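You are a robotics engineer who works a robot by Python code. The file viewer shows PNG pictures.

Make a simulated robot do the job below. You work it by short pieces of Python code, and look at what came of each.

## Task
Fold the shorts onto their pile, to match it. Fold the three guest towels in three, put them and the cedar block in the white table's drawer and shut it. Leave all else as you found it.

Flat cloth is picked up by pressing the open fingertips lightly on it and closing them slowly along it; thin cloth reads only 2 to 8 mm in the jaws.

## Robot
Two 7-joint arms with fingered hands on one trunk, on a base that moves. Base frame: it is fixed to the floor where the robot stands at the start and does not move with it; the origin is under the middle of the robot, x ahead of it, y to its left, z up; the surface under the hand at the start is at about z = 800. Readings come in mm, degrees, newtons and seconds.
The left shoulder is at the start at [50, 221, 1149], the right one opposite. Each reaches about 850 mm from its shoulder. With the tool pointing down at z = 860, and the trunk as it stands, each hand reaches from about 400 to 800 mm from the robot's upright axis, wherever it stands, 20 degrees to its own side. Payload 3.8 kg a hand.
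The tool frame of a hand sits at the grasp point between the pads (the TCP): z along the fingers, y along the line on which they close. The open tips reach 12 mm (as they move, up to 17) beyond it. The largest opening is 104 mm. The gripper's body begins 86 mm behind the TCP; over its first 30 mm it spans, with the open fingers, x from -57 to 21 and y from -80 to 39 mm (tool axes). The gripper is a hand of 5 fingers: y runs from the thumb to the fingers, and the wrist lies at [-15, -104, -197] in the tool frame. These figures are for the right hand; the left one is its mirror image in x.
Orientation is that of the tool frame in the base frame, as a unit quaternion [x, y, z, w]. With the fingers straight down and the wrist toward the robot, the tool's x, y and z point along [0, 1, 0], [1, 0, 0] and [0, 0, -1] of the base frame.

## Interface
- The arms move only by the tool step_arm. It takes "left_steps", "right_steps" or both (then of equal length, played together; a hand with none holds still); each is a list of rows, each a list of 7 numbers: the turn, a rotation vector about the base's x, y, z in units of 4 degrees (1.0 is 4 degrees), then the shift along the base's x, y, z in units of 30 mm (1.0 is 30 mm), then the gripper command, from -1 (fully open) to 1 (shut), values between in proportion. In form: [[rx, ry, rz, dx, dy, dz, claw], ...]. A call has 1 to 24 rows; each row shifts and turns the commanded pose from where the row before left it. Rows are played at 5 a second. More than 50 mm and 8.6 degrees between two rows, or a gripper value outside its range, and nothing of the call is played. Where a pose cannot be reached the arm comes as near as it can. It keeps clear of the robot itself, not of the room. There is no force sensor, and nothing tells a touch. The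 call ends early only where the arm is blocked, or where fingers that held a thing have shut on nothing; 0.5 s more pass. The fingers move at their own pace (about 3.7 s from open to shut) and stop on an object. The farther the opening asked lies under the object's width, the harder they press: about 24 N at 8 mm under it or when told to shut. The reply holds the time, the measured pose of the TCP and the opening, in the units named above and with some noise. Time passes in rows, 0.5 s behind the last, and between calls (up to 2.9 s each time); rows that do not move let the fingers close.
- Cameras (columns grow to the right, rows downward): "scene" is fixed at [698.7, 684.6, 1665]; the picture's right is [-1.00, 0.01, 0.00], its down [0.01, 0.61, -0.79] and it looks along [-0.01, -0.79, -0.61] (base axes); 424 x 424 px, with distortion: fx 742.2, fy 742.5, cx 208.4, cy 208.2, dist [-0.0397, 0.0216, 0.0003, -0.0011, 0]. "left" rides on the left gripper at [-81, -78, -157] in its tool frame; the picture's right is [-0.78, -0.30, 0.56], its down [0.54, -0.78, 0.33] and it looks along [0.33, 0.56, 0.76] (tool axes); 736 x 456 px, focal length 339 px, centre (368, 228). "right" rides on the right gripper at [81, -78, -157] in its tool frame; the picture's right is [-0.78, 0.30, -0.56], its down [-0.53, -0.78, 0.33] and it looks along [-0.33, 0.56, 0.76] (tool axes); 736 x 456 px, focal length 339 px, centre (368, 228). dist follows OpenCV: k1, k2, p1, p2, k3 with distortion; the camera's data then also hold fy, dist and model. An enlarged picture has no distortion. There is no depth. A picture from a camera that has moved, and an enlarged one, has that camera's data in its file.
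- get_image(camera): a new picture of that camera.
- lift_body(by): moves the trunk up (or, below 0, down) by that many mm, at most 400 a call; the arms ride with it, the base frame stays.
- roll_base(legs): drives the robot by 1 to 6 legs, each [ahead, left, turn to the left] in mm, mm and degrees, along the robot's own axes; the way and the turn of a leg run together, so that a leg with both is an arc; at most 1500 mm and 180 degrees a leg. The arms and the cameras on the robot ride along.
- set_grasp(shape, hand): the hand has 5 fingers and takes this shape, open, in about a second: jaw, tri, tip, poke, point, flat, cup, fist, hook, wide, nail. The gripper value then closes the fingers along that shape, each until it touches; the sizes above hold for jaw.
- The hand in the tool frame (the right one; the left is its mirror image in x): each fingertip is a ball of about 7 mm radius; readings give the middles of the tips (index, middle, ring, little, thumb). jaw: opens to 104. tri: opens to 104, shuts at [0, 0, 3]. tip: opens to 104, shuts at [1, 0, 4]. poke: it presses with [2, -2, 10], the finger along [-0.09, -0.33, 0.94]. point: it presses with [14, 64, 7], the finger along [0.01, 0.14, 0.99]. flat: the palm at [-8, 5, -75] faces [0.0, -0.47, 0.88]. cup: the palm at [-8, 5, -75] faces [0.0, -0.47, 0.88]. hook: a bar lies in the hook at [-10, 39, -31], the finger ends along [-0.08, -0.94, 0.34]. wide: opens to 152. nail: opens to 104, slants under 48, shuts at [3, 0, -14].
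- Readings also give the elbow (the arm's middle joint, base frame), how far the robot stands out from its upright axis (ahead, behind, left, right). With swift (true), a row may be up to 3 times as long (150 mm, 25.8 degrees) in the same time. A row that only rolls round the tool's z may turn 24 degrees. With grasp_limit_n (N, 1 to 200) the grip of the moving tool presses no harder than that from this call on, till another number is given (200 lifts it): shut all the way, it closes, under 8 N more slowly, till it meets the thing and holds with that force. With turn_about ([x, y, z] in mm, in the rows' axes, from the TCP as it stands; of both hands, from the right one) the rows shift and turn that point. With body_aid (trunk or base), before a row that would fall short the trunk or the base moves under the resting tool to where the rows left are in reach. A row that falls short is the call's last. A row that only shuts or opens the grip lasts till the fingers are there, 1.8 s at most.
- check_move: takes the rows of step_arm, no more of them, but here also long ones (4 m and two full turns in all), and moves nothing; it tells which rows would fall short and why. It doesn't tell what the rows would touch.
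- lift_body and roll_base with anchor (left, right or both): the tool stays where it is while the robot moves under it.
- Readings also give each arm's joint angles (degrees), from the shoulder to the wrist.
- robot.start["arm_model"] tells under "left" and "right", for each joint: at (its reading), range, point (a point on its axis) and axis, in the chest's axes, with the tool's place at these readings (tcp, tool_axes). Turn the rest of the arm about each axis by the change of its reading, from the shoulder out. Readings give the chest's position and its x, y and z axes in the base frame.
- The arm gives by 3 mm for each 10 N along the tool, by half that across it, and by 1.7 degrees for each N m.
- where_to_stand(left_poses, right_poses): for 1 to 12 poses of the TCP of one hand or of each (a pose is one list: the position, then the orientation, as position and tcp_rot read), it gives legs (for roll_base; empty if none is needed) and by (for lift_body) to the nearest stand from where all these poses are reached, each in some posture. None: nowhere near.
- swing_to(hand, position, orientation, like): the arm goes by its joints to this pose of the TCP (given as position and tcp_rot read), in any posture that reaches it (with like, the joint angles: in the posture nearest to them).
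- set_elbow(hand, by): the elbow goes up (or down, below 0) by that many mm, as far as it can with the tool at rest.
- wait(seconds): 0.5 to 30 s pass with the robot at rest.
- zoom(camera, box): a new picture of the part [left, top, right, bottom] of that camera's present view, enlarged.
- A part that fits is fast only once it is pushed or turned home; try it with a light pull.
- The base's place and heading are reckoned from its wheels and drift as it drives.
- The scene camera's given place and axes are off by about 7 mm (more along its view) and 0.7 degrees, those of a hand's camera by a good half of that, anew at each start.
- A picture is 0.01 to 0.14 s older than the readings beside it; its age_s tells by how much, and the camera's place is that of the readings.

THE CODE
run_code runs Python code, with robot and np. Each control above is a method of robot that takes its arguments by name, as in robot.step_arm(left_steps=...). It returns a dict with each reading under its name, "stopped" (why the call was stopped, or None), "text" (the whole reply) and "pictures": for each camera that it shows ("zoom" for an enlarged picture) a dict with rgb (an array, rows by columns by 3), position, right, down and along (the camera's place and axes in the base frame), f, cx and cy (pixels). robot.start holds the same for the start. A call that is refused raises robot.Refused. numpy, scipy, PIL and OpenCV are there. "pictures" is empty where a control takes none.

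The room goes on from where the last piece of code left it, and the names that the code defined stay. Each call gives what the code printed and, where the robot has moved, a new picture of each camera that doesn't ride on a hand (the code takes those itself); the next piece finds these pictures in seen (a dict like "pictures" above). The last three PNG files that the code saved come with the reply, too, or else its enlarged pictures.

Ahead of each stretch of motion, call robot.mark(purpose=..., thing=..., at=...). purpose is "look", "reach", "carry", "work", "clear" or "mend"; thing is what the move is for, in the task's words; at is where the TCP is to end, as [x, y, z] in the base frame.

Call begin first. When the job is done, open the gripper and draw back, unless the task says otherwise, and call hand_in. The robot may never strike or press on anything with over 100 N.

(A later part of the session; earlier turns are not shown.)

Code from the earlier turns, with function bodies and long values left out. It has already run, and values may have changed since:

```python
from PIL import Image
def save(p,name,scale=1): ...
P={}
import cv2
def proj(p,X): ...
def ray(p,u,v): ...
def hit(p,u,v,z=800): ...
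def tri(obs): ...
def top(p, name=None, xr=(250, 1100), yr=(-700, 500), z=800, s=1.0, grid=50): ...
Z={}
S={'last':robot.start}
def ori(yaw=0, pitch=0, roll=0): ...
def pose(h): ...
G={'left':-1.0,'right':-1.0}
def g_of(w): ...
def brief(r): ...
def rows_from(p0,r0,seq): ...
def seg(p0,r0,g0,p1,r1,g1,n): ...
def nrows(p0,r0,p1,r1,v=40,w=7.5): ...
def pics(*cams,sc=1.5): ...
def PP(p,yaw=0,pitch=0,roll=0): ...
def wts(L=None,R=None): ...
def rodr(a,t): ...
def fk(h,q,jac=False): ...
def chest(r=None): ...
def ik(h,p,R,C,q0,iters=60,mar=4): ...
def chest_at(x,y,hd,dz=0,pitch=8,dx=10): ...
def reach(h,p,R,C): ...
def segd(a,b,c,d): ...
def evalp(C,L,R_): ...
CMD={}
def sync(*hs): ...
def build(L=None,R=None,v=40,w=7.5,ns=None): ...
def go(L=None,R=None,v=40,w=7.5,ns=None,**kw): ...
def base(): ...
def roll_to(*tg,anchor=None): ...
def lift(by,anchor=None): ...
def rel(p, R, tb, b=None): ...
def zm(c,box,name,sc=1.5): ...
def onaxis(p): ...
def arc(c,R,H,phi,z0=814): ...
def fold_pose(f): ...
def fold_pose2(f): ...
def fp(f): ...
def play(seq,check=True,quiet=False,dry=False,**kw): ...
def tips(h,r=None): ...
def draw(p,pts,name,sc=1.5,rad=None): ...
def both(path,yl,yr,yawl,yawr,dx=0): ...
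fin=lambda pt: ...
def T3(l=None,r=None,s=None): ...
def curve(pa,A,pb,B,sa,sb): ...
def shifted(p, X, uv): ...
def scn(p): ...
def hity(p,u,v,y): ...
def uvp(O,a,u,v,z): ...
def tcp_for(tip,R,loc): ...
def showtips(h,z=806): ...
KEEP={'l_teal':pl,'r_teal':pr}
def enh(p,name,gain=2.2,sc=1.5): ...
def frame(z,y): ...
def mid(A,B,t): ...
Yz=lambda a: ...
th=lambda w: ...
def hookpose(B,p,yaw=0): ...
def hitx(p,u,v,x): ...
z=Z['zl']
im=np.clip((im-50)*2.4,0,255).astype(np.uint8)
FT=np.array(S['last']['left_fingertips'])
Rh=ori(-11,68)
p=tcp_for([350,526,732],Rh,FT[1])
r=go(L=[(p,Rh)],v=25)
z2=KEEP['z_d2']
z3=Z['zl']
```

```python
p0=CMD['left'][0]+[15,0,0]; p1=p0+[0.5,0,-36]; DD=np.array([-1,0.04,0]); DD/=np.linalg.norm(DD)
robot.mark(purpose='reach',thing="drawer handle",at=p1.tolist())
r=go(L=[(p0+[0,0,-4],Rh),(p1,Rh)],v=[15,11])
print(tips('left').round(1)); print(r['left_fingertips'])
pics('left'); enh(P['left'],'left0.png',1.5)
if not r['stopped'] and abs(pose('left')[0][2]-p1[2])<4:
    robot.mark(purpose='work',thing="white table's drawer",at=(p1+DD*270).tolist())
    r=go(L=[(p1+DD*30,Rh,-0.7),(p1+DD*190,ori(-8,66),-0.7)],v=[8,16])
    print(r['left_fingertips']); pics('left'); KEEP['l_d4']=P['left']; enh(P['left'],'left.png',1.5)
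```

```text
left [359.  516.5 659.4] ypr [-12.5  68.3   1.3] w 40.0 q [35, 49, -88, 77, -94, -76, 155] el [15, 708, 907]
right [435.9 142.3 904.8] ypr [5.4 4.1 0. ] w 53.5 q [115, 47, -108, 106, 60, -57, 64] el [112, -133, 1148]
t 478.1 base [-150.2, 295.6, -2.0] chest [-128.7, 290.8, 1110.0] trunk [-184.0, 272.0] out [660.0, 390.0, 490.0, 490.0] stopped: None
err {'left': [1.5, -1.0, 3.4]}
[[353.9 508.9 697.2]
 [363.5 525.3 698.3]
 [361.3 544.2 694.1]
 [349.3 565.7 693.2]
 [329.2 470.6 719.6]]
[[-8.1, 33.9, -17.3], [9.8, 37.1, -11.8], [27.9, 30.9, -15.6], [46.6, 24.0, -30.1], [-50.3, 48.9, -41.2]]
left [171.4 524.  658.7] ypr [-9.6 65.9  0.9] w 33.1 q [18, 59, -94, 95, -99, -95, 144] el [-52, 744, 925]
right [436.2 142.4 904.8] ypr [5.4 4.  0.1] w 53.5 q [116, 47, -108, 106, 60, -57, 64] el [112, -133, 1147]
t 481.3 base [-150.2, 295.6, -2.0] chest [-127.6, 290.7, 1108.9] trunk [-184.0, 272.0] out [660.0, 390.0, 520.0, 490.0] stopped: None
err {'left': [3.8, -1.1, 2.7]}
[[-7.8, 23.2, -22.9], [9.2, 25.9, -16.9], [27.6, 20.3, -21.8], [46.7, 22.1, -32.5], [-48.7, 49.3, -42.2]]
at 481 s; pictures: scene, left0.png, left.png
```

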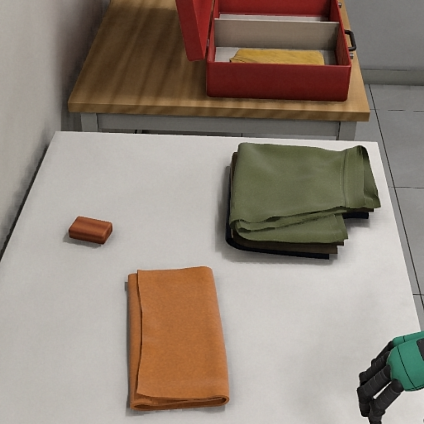

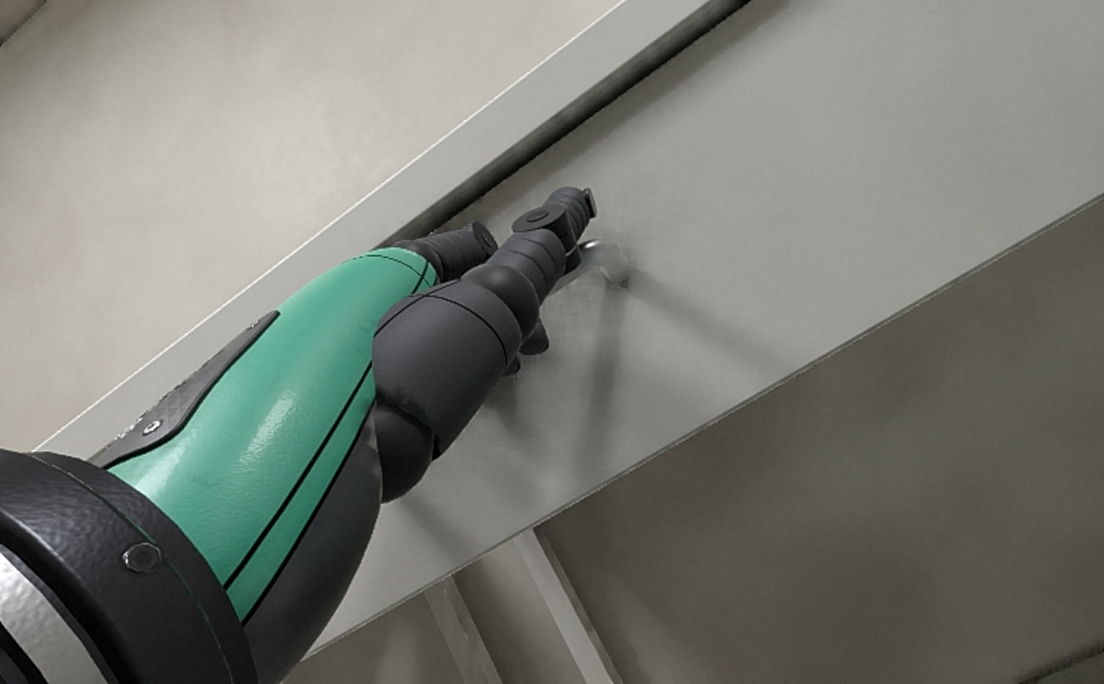

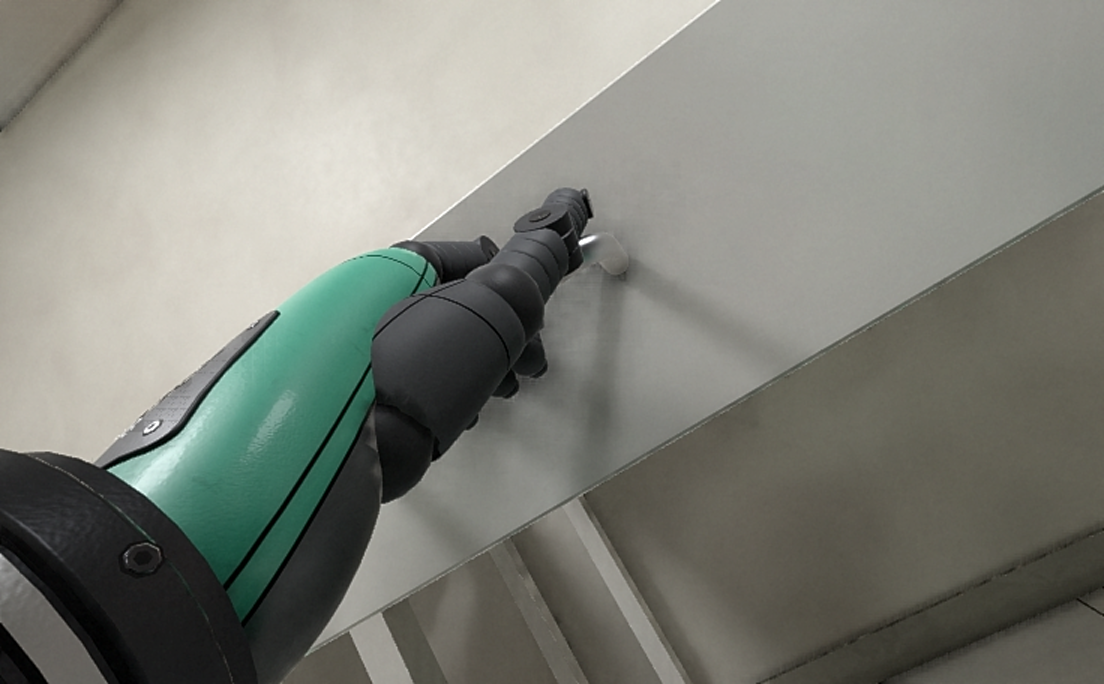

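```python
Rp=ori(-8,66)
for d in [212,234,255,275]:
    r=go(L=[(p1+DD*d,Rp,-0.7)],v=11,quiet=True)
    if r is None: break
    e=pose('left')[0]-CMD['left'][0]; print(d,e.round(1),r['left_width'],r['left_joint angles'])
    if r['stopped'] or e[0]>6.5: break
brief(S['last']); print(r['left_fingertips']); pics('left'); KEEP['l_d5']=P['left']; enh(P['left'],'left.png',1.5)
```

```text
212 [ 3.7 -1.3  2.4] 33.1 [17.8, 58.7, -97.0, 95.4, -99.8, -98.0, 142.9]
234 [ 3.1 -1.2  2.1] 33.1 [15.6, 58.7, -97.8, 95.4, -101.3, -100.5, 142.2]
255 [ 3.3 -1.6  2.2] 33.1 [13.5, 58.4, -98.5, 95.0, -102.6, -102.8, 141.6]
275 [ 3.1 -1.7  1.9] 33.1 [11.5, 58.0, -99.2, 94.5, -103.9, -105.0, 141.1]
left [ 85.8 526.8 657.9] ypr [-9.8 65.8  1.1] w 33.1 q [12, 58, -99, 94, -104, -105, 141] el [-75, 743, 922]
right [436.5 142.2 904.5] ypr [5.4 4.  0.1] w 53.5 q [116, 47, -108, 106, 60, -57, 64] el [112, -133, 1147]
t 484.4 base [-150.2, 295.6, -2.0] chest [-127.2, 290.5, 1108.9] trunk [-184.0, 272.0] out [660.0, 390.0, 520.0, 490.0] stopped: None
[[-7.8, 23.2, -22.9], [9.2, 25.9, -16.9], [27.6, 20.3, -21.8], [45.8, 21.9, -32.8], [-48.7, 49.3, -42.2]]
at 484 s; pictures: scene, left.png
```

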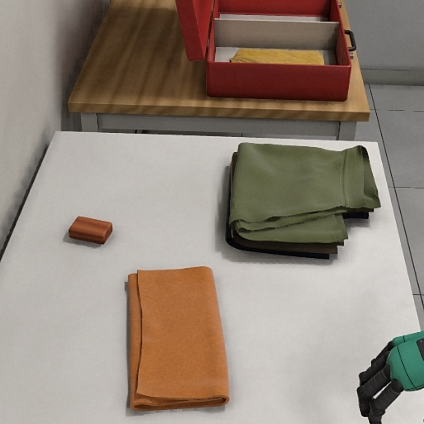

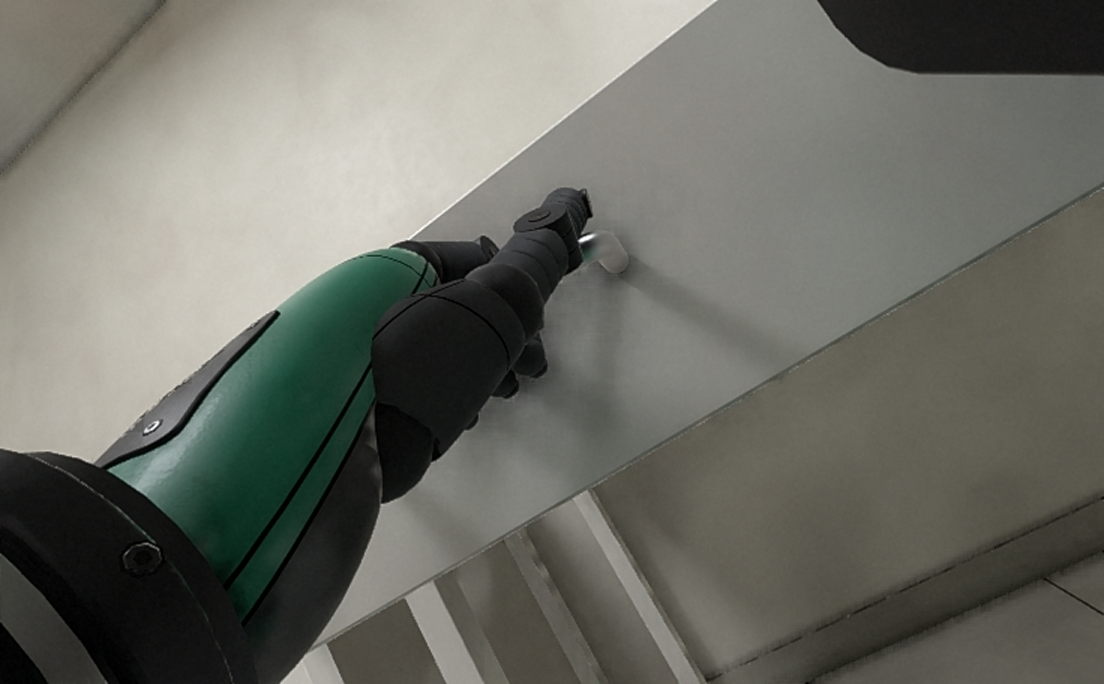

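```python
pc=pose('left')[0]
path=[(pc+[1,0,3],Rp,-1),(pc+[1,0,45],Rp,-1),([84,530,770],ori(-6,65),-1),([185,535,790],ori(-4,49),-1),([270,530,795],ori(-4,22),-1),([300,510,850],ori(-8,-10),-1)]
ok=go(L=path,v=[10,15,35,40,40,40],ns=[2,0,0,0,0,0],dry=True)
if ok:
    robot.mark(purpose='clear',thing="white table's drawer",at=[300,510,850])
    r=go(L=path,v=[10,15,35,40,40,40],ns=[2,0,0,0,0,0])
    pics('left'); KEEP['l_d6']=P['left']; enh(P['left'],'left.png',1.4)
```

```text
CHECK n=19 ['left hand would fall short: row 12, 13, 14, 15, 16, 17, 18, 19 (row 12: joint 4 at its end (1 is at the shoulder); short by 16.0 mm and 5.0 degrees; another posture of the arm reaches the last pose; with body_aid the robot looks for a place from which the rows are in reach)']
at 484 s; pictures: scene
```

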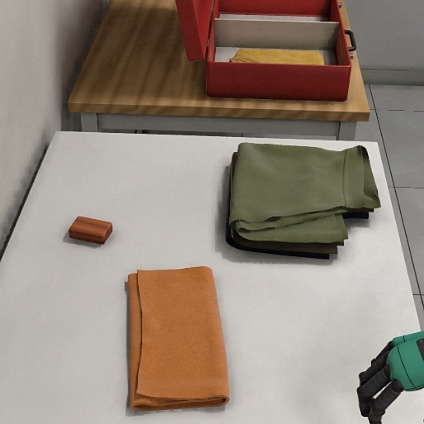

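```python
path=[(pc+[1,0,3],Rp,-1),(pc+[1,0,45],Rp,-1),([84,545,760],ori(-8,65),-1),([205,580,778],ori(-10,50),-1),([300,575,782],ori(-12,24),-1),([310,520,850],ori(-10,-10),-1)]
ok=go(L=path,v=[10,15,35,40,40,40],ns=[2,0,0,0,0,0],dry=True)
if ok:
    robot.mark(purpose='clear',thing="white table's drawer",at=[310,520,850])
    r=go(L=path,v=[10,15,35,40,40,40],ns=[2,0,0,0,0,0])
    pics('left'); KEEP['l_d6']=P['left']; enh(P['left'],'left.png',1.4)
```

```text
CHECK n=20 ['every row is in reach']
left [309.7 518.4 849.9] ypr [-10.1  -9.8  -0.3] w 40.0 q [44, 70, -36, 128, 59, -78, 40] el [12, 777, 1019]
right [436.6 142.6 904.6] ypr [5.4 4.  0.1] w 53.5 q [116, 47, -108, 106, 60, -57, 64] el [112, -133, 1147]
t 488.9 base [-150.2, 295.5, -2.0] chest [-127.2, 290.9, 1108.8] trunk [-184.0, 272.0] out [660.0, 390.0, 570.0, 490.0] stopped: None
err {'left': [-0.3, -1.6, -0.1]}
at 489 s; pictures: scene, left.png
```

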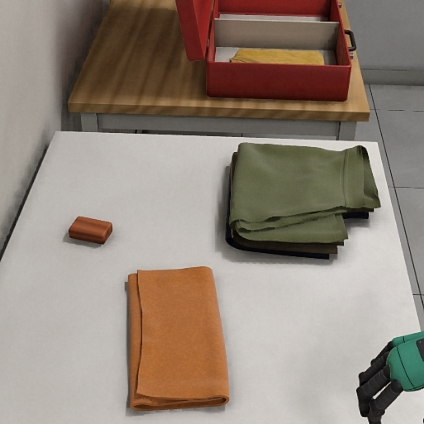

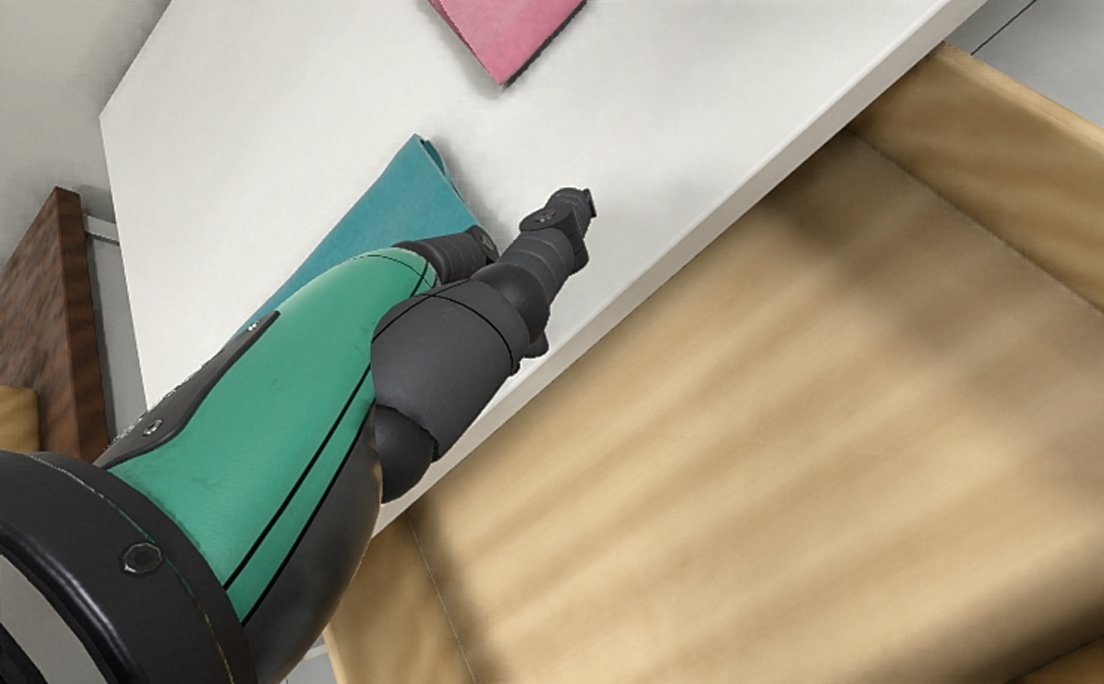

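```python
p=KEEP['l_d6']; print(p['position'])
for zf in [640,650,660]:
    print(zf,'R floor',[hit(p,u/1.5,v/1.5,zf).round() for u,v in [(845,128),(1103,318)]],'L floor',[hit(p,u/1.5,v/1.5,zf).round() for u,v in [(412,515),(475,683)]],'front',[hit(p,u/1.5,v/1.5,zf).round() for u,v in [(1005,683),(1103,632)]])
for zt in [745,755,765]:
    print(zt,'R top in',[hit(p,u/1.5,v/1.5,zt).round() for u,v in [(935,52),(1103,150)]],'out',[hit(p,u/1.5,v/1.5,zt).round() for u,v in [(945,42),(1103,128)]],'L top in',[hit(p,u/1.5,v/1.5,zt).round() for u,v in [(330,625),(350,683)]])
print('edge',[hit(p,u/1.5,v/1.5,802).round() for u,v in [(945,2),(560,352),(410,485)]])
zm('left',[560,0,736,220],'za',1.2); zm('left',[180,320,380,456],'zb',1.2)
robot.mark(purpose='reach',thing='pink guest towel',at=[512,412,813])
r=robot.set_grasp(shape='jaw',hand='left'); S['last']=r; sync('left'); G['left']=-1.0; brief(r)
pics('left'); KEEP['l_d7']=P['left']; top(P['left'],'left.png',xr=(80,700),yr=(200,900),z=650,s=1.3)
```

```text
[ 247.2  448.2 1017.7]
640 R floor [array([417., 292., 640.]), array([231., 300., 640.])] L floor [array([425., 774., 640.]), array([275., 785., 640.])] front [array([121., 469., 640.]), array([120., 417., 640.])]
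650 R floor [array([412., 296., 650.]), array([231., 304., 650.])] L floor [array([420., 765., 650.]), array([274., 776., 650.])] front [array([124., 468., 650.]), array([124., 418., 650.])]
660 R floor [array([408., 300., 660.]), array([232., 308., 660.])] L floor [array([416., 757., 660.]), array([273., 767., 660.])] front [array([128., 468., 660.]), array([127., 418., 660.])]
745 R top in [array([367., 286., 745.]), array([284., 290., 745.])] out [array([367., 281., 745.]), array([291., 283., 745.])] L top in [array([356., 790., 745.]), array([314., 788., 745.])]
755 R top in [array([363., 292., 755.]), array([283., 296., 755.])] out [array([363., 287., 755.]), array([289., 289., 755.])] L top in [array([352., 777., 755.]), array([312., 776., 755.])]
765 R top in [array([358., 298., 765.]), array([281., 302., 765.])] out [array([359., 293., 765.]), array([288., 295., 765.])] L top in [array([348., 765., 765.]), array([309., 763., 765.])]
edge [array([355., 303., 802.]), array([359., 512., 802.]), array([363., 627., 802.])]
left [309.7 518.9 849.5] ypr [-10.   -9.8  -0.3] w 97.1 q [44, 70, -36, 128, 59, -78, 40] el [12, 777, 1019]
right [436.3 142.6 904.7] ypr [5.4 4.  0.1] w 53.5 q [116, 47, -108, 106, 60, -57, 64] el [112, -133, 1147]
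t 489.8 base [-150.2, 295.6, -2.0] chest [-127.4, 291.1, 1108.9] trunk [-184.0, 272.0] out [660.0, 390.0, 570.0, 490.0] stopped: None
at 490 s; pictures: scene, za.png, zb.png, left.png
```

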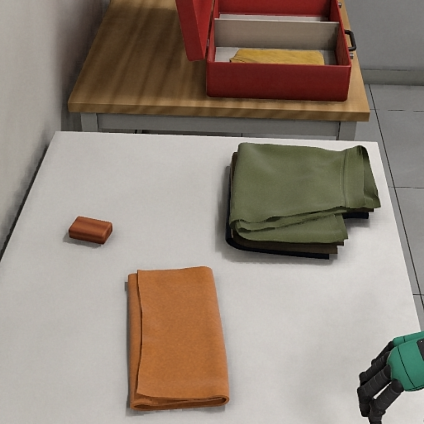

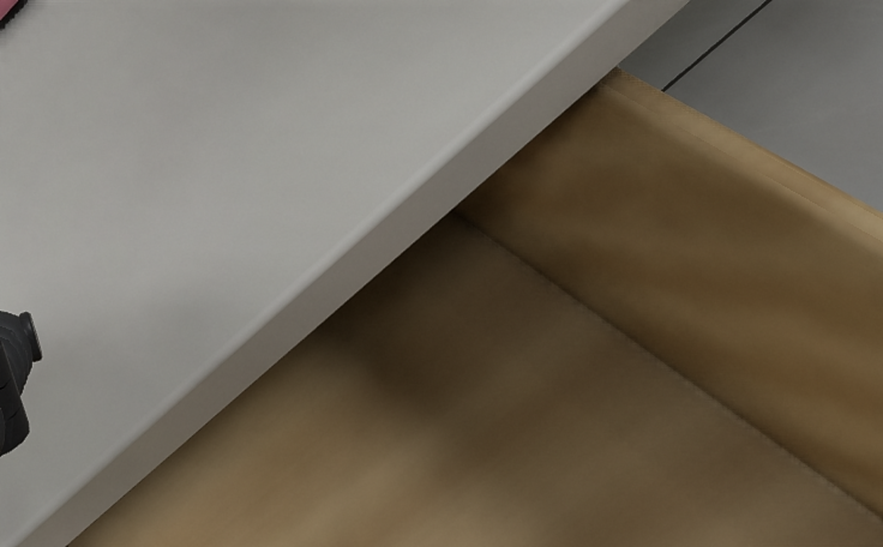

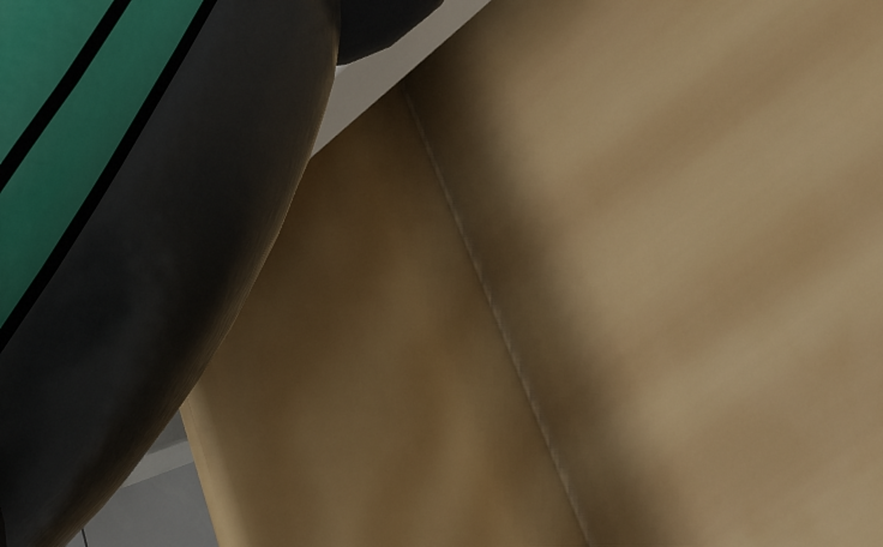

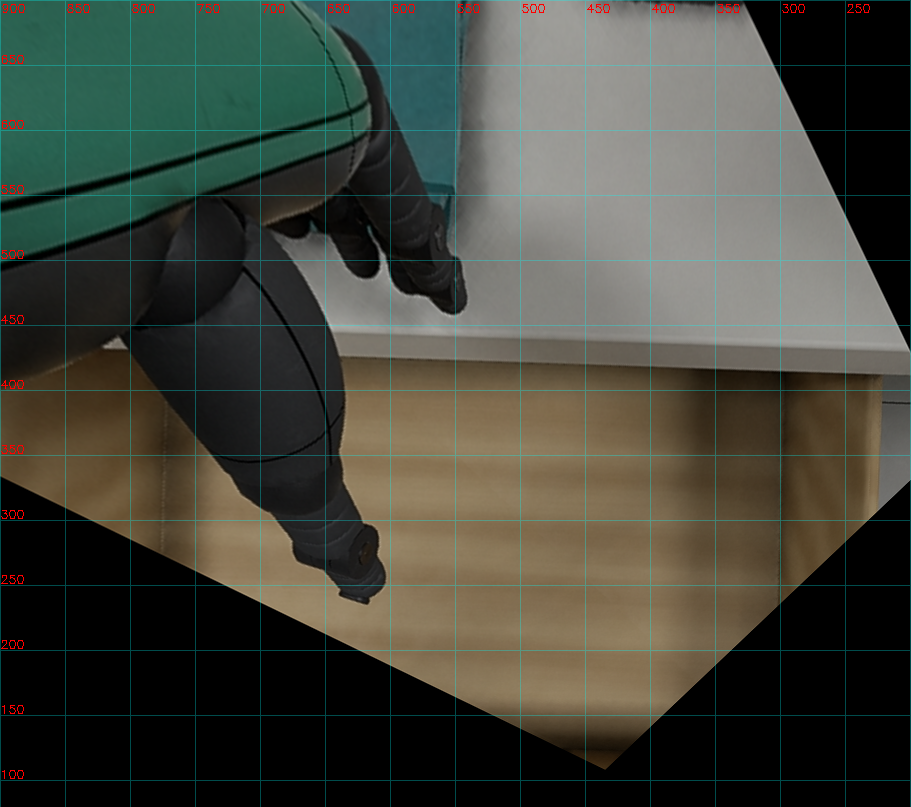

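```python
RL=ori(-11.5,4); RR=ori(6.5,4); g46=g_of(46)
pL=np.array([528,414,842.]); pR=np.array([518,192,842.])
r=go(L=[([430,460,865],ori(-11,-2),g_of(70)),(pL,RL,g46)],R=[([480,165,880],RR,g_of(50)),(pR,RR,g46)],v=[32,24])
if r:
    pics('left','right'); KEEP['l_p1']=P['left']; KEEP['r_p1']=P['right']
    for h in ('left','right'): print(h,tips(h).round(0)); showtips(h,812)
```

```text
left [528.2 414.2 842.6] ypr [-11.4   4.1   0.3] w 44.2 q [66, 31, -48, 83, 37, -68, 28] el [149, 633, 965]
right [517.1 192.2 842.8] ypr [ 6.4  3.9 -0.1] w 46.2 q [106, 28, -108, 80, 61, -48, 60] el [169, -55, 1114]
t 495.3 base [-150.2, 295.6, -2.0] chest [-127.8, 291.1, 1108.9] trunk [-184.0, 272.0] out [740.0, 390.0, 430.0, 410.0] stopped: None
err {'left': [0.2, 0.2, 0.6], 'right': [-0.9, 0.2, 0.8]}
left [[556. 402. 841.]
 [559. 419. 841.]
 [564. 435. 845.]
 [569. 450. 857.]
 [500. 420. 838.]]
right [[546. 202. 841.]
 [548. 184. 841.]
 [551. 168. 845.]
 [553. 153. 858.]
 [487. 189. 838.]]
at 495 s; pictures: scene, left.png, right.png
```

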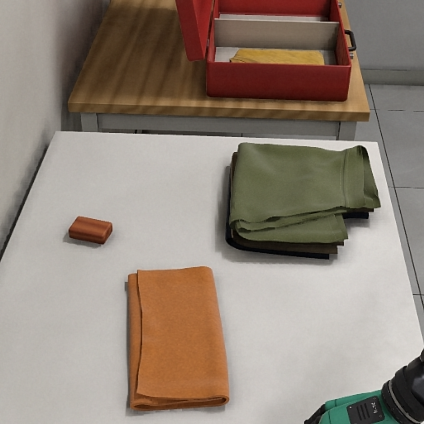

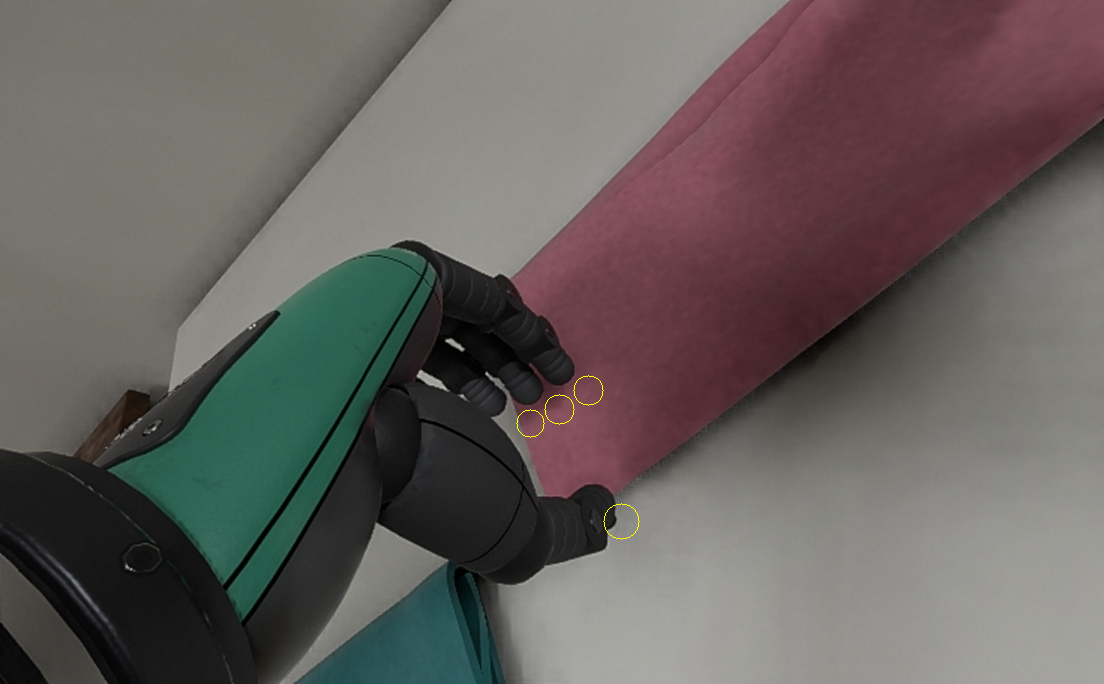

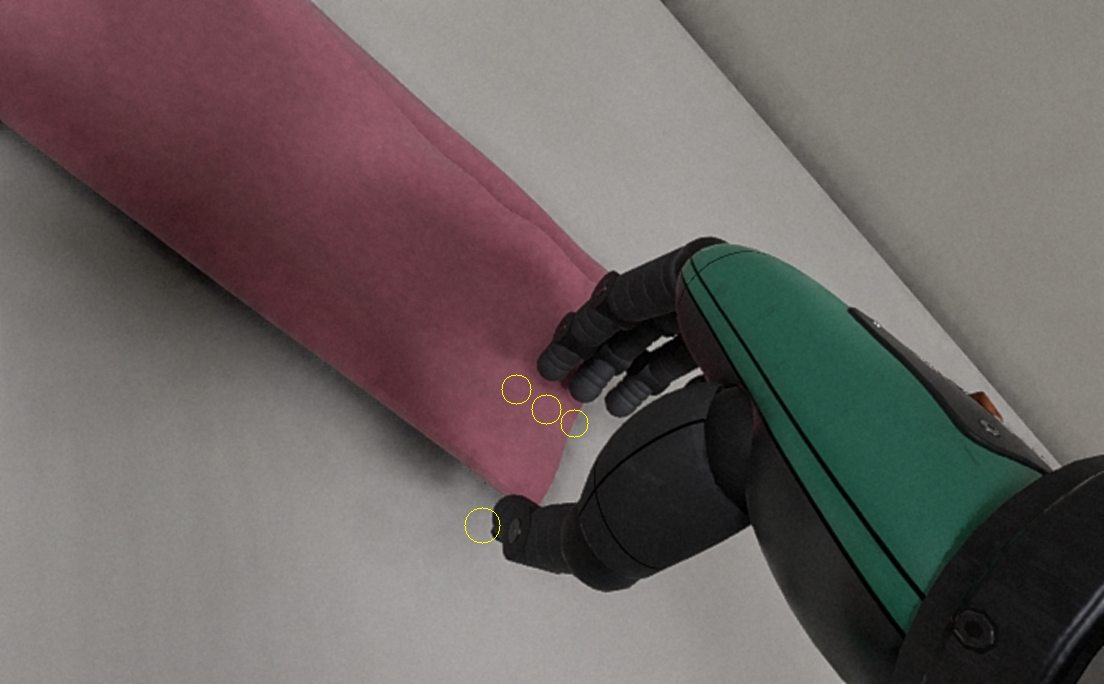

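```python
aL=np.array([526,414,813.]); aR=np.array([519,195,813.])
fL=RL.apply([0,1,0])*[1,1,0]; fR=RR.apply([0,1,0])*[1,1,0]
robot.mark(purpose='reach',thing='pink guest towel',at=aL.tolist())
r=go(L=[(aL,RL,g46)],R=[(aR,RR,g46)],v=10)
r=go(L=[(aL+fL*13,RL,1),(None,None,1)],R=[(aR+fR*13,RR,1),(None,None,1)],ns=[9,2])
pics('left','right')
```

```text
left [526.4 414.1 817.4] ypr [-11.3   4.7   0.3] w 46.8 q [63, 31, -49, 82, 35, -65, 29] el [142, 633, 954]
right [518.2 194.8 818.9] ypr [ 6.2  4.6 -0. ] w 46.5 q [103, 27, -108, 79, 57, -46, 62] el [172, -49, 1100]
t 496.4 base [-150.2, 295.5, -2.0] chest [-129.3, 290.9, 1109.0] trunk [-184.0, 272.0] out [740.0, 390.0, 430.0, 410.0] stopped: None
err {'left': [0.4, 0.1, 4.4], 'right': [-0.8, -0.2, 5.9]}
left [538.4 410.9 820. ] ypr [-11.4   4.8   0.2] w 3.1 q [65, 29, -50, 79, 36, -64, 28] el [151, 625, 961]
right [531.  197.3 820.2] ypr [6.4 4.7 0.1] w 8.2 q [102, 25, -108, 74, 59, -46, 60] el [176, -39, 1097]
t 499.2 base [-150.2, 295.5, -2.0] chest [-129.7, 291.0, 1108.8] trunk [-184.0, 272.0] out [740.0, 390.0, 420.0, 400.0] stopped: None
err {'left': [-0.3, -0.5, 7.0], 'right': [-0.9, 0.8, 7.2]}
at 499 s; pictures: scene, left.png, right.png
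```

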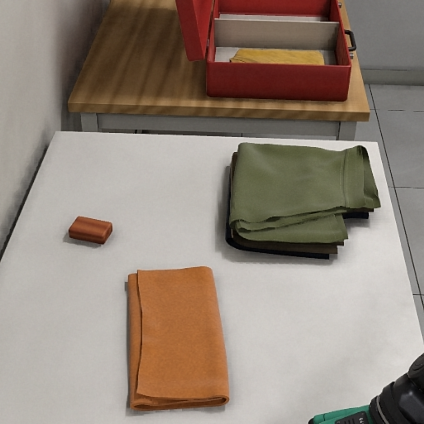

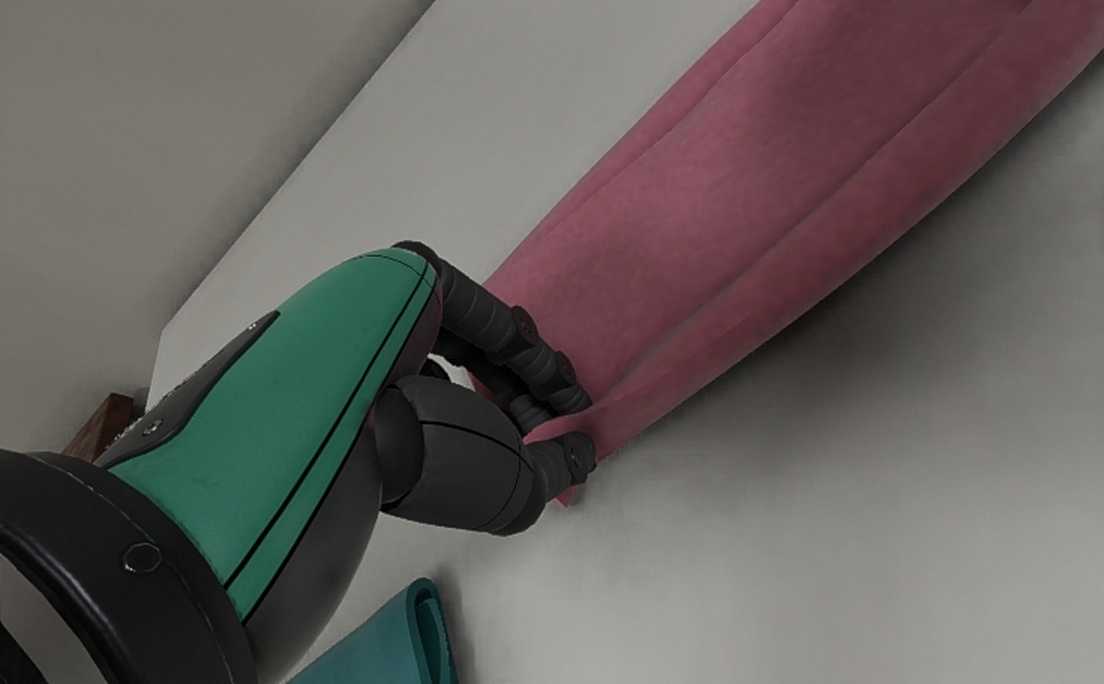

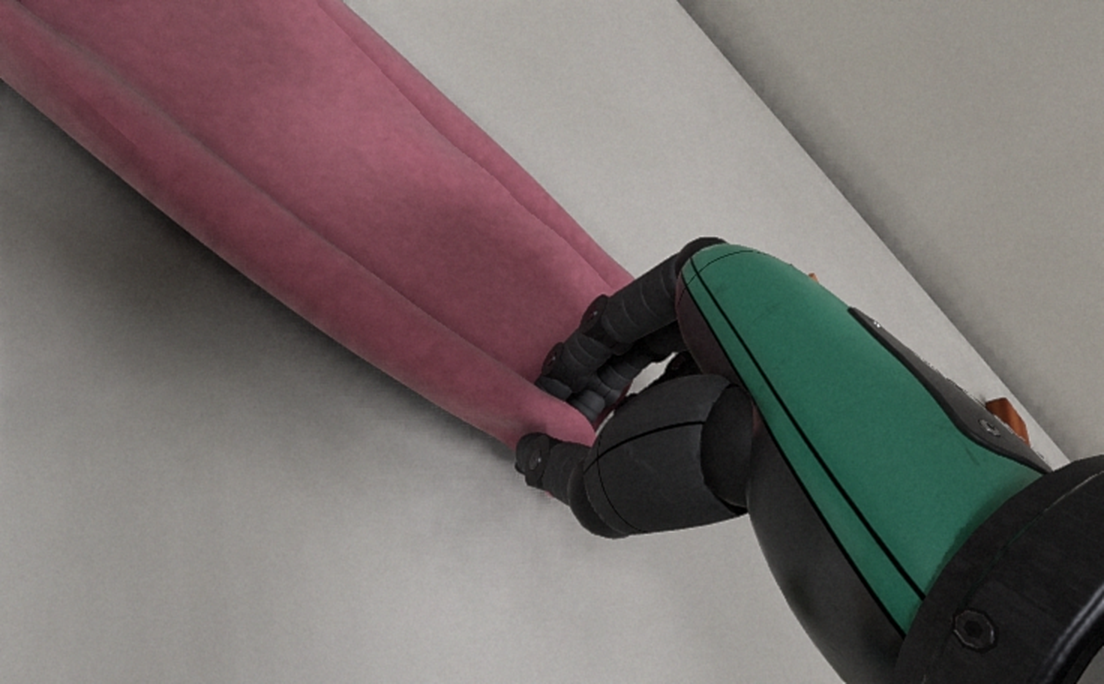

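```python
robot.mark(purpose='carry',thing='pink guest towel',at=[225,686,664])
bL=CMD['left'][0].copy(); bR=CMD['right'][0].copy()
r=go(L=[(bL+[3,0,48],RL,1)],R=[(bR+[3,0,48],RR,1)],v=10)
pics('left','right'); enh(P['left'],'left.png',1.7); enh(P['right'],'right.png',1.5); zm('left',[280,230,460,360],'zl',1.3)
```

```text
left [541.9 412.1 861.2] ypr [-11.4   4.1   0.3] w 2.0 q [69, 29, -49, 80, 39, -69, 27] el [160, 624, 976]
right [533.9 197.2 860.9] ypr [6.4 4.  0. ] w 6.8 q [107, 26, -107, 76, 65, -49, 56] el [175, -42, 1119]
t 501.3 base [-150.2, 295.6, -2.0] chest [-127.0, 290.9, 1108.3] trunk [-184.0, 272.0] out [740.0, 390.0, 420.0, 400.0] stopped: None
err {'left': [0.2, 0.7, 0.2], 'right': [-1.0, 0.7, -0.1]}
at 501 s; pictures: scene, left.png, right.png, zl.png
```

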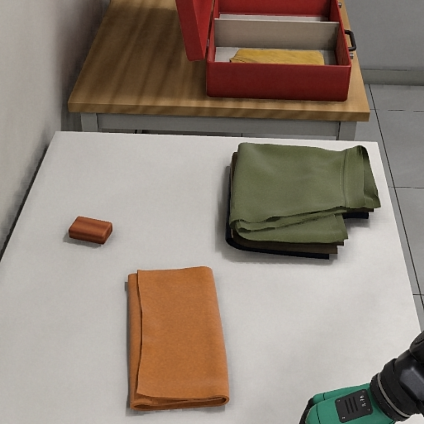

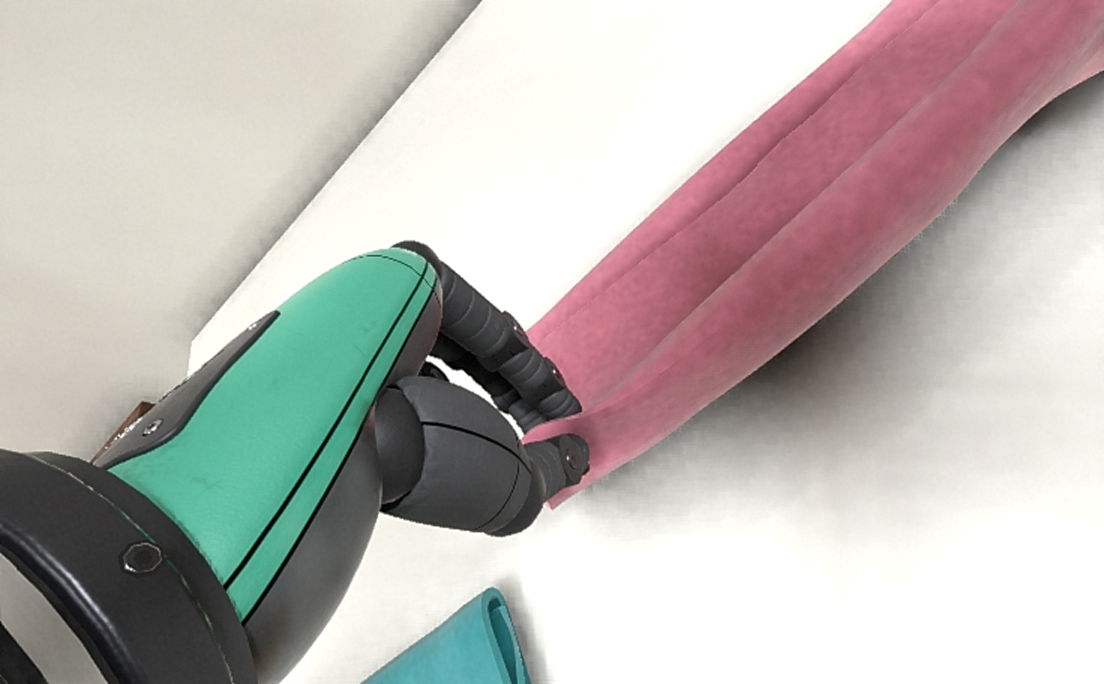

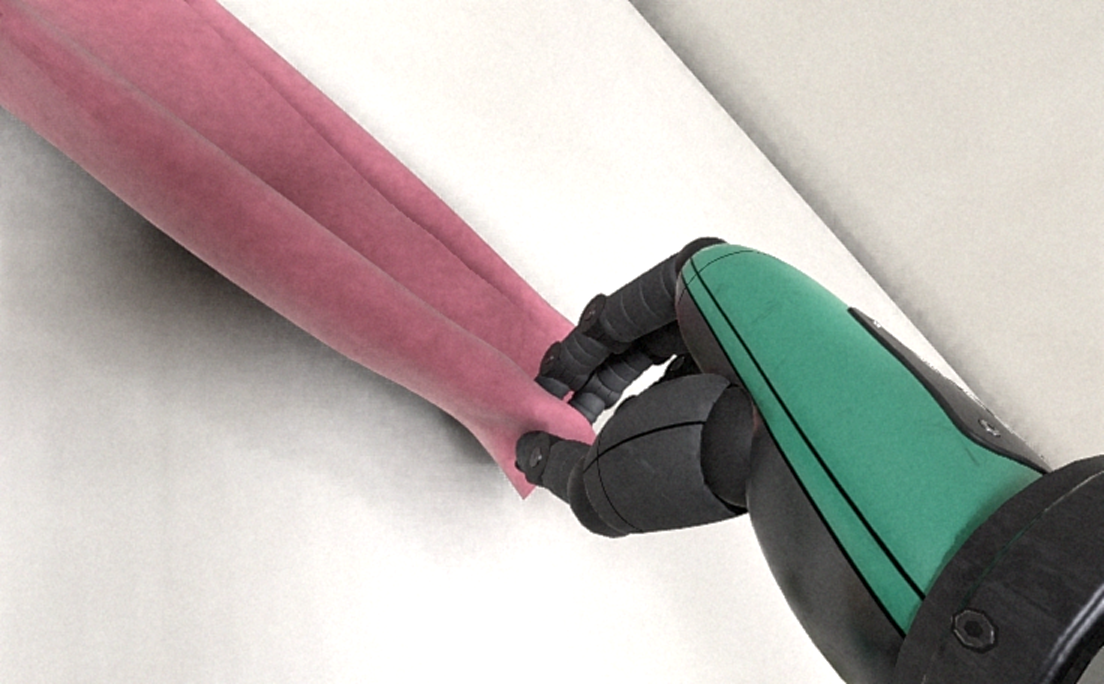

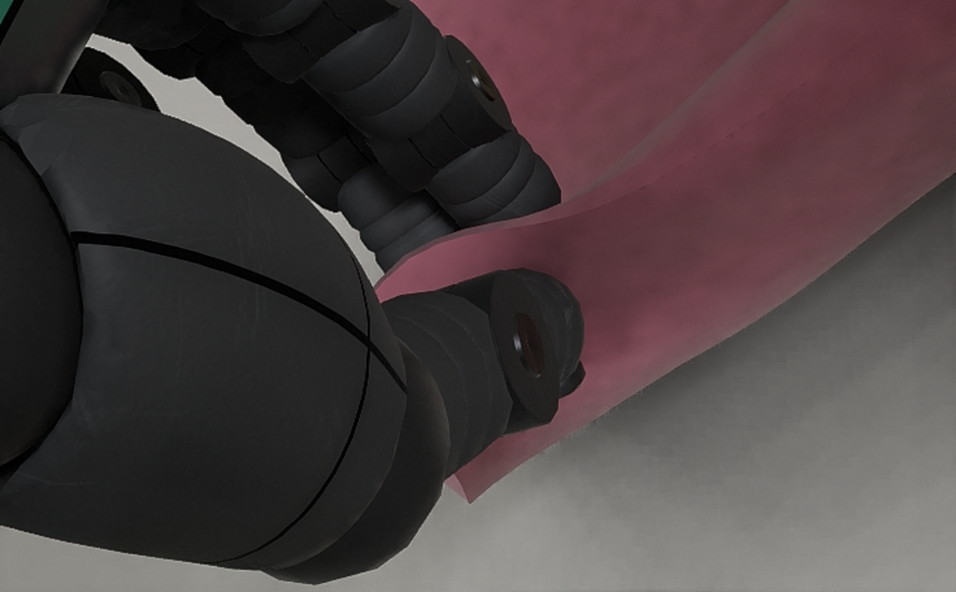

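```python
def zme(c,box,name,gain=2.2,sc=1.5):
    p=robot.zoom(camera=c,box=box)['pictures']['zoom']; Z[name]=p; enh(p,name+'.png',gain,sc); return p
zme('left',[335,225,475,312],'za',2.4); zme('left',[430,110,600,250],'zb',2.2); zme('right',[280,225,420,340],'zr',1.8)
pl=P['left']; pr=P['right']; KEEP['l_p2']=pl; KEEP['r_p2']=pr
print('far fold now',[hit(pl,u/1.5,v/1.5,812).round() for u,v in [(535,322),(700,168),(885,5)]],'flap edge',[hit(pl,u/1.5,v/1.5,818).round() for u,v in [(560,325),(750,165),(935,5)]])
p=KEEP['l_p1']
print('far fold before',[hit(p,u/1.5,v/1.5,812).round() for u,v in [(520,272),(650,145),(785,3)]],'flap edge',[hit(p,u/1.5,v/1.5,818).round() for u,v in [(560,250),(690,140),(810,3)]])
```

```text
far fold now [array([643., 409., 812.]), array([640., 289., 812.]), array([632., 184., 812.])] flap edge [array([622., 397., 818.]), array([612., 278., 818.]), array([605., 184., 818.])]
far fold before [array([648., 398., 812.]), array([645., 302., 812.]), array([648., 212., 812.])] flap edge [array([630., 372., 818.]), array([619., 291., 818.]), array([628., 214., 818.])]
at 501 s; pictures: za.png, zb.png, zr.png
```

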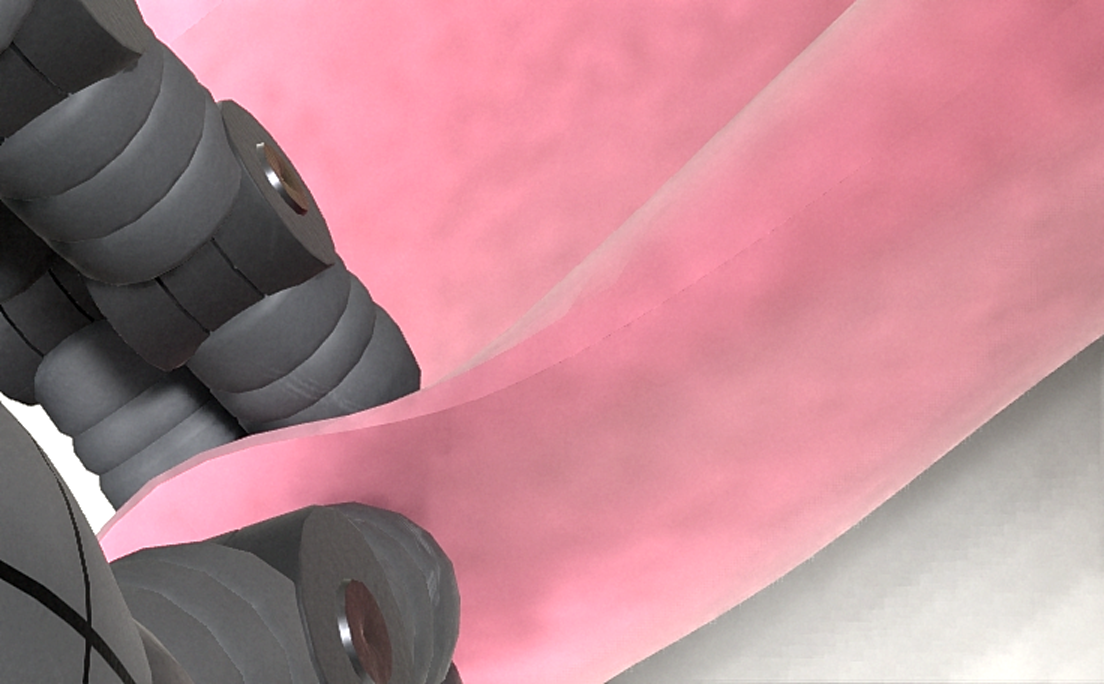

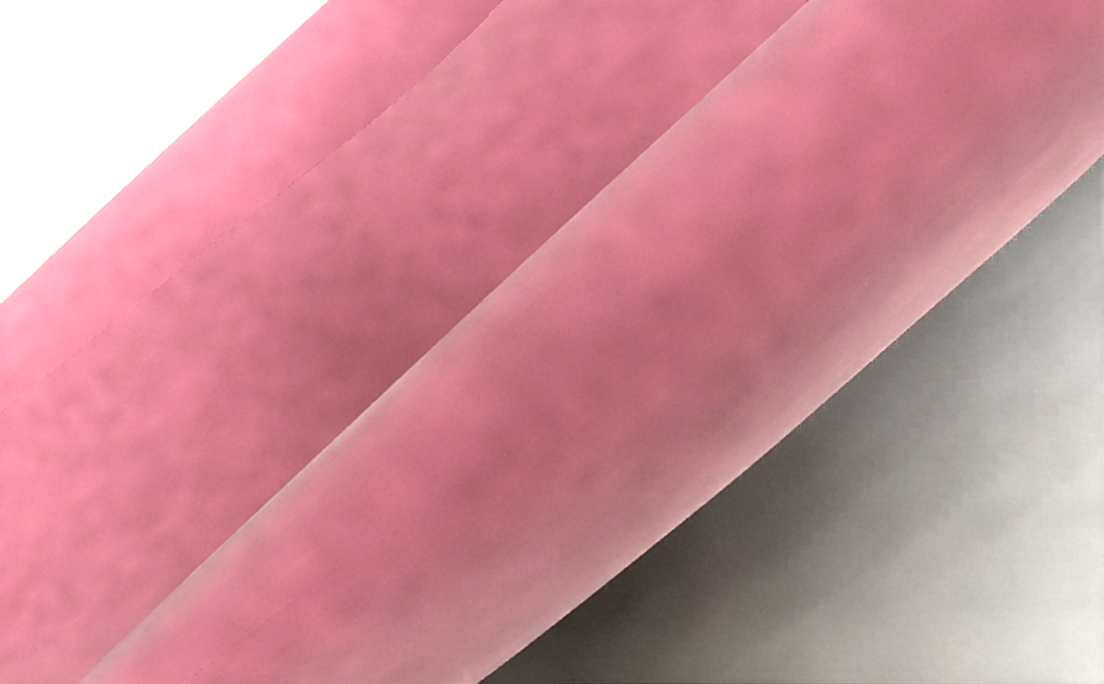

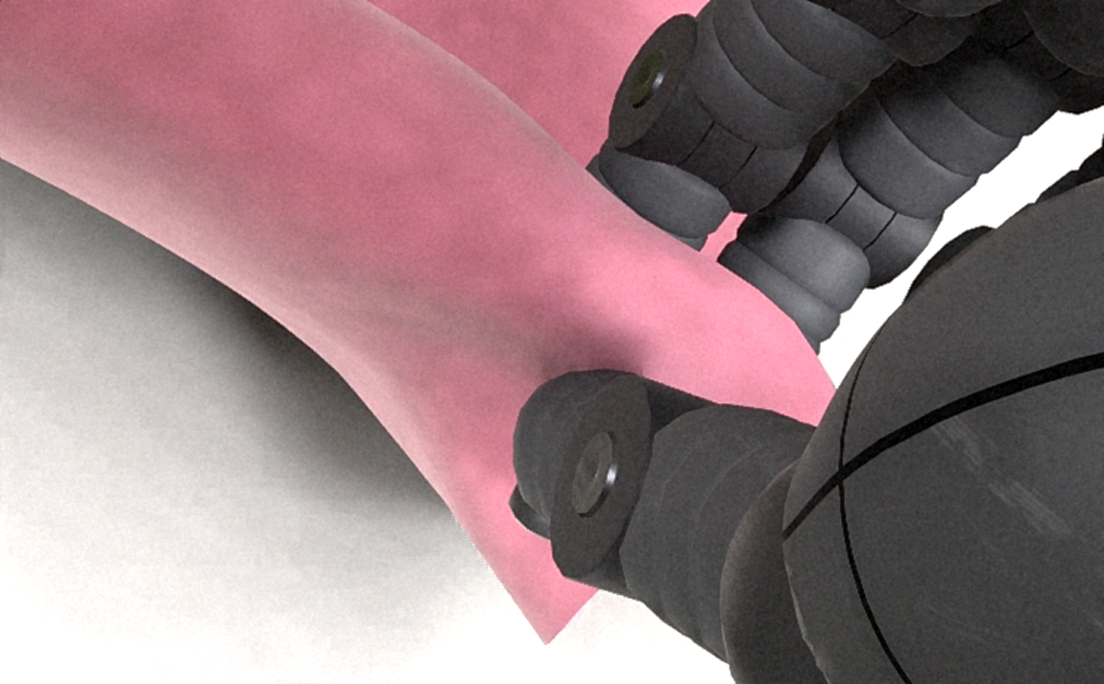

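```python
robot.mark(purpose='mend',thing='pink guest towel',at=[522,414,842])
RL2=ori(-11.5,8); g54=g_of(54)
r=go(L=[([530,413,830],RL,1),([526,414,832],RL2,g_of(30)),([524,414,843],RL2,g54)],R=[([526,197,826],RR,1),(None,None,1),(None,None,1)],v=12,ns=[0,5,5])
pics('left','right'); showtips('left',812); print(tips('left').round())
```

```text
left [524.3 414.2 843.5] ypr [-11.4   8.    0.4] w 52.8 q [63, 33, -48, 88, 34, -65, 31] el [138, 644, 957]
right [524.1 197.8 826.6] ypr [6.4 4.  0. ] w 6.8 q [104, 26, -108, 77, 60, -47, 60] el [174, -45, 1103]
t 504.6 base [-150.2, 295.6, -2.0] chest [-127.5, 291.0, 1108.3] trunk [-184.0, 272.0] out [740.0, 390.0, 440.0, 400.0] stopped: None
err {'left': [0.3, 0.2, 0.5], 'right': [-1.9, 0.8, 0.6]}
[[557. 402. 844.]
 [560. 418. 844.]
 [563. 435. 848.]
 [566. 449. 861.]
 [491. 421. 836.]]
at 505 s; pictures: scene, right.png, left.png
```

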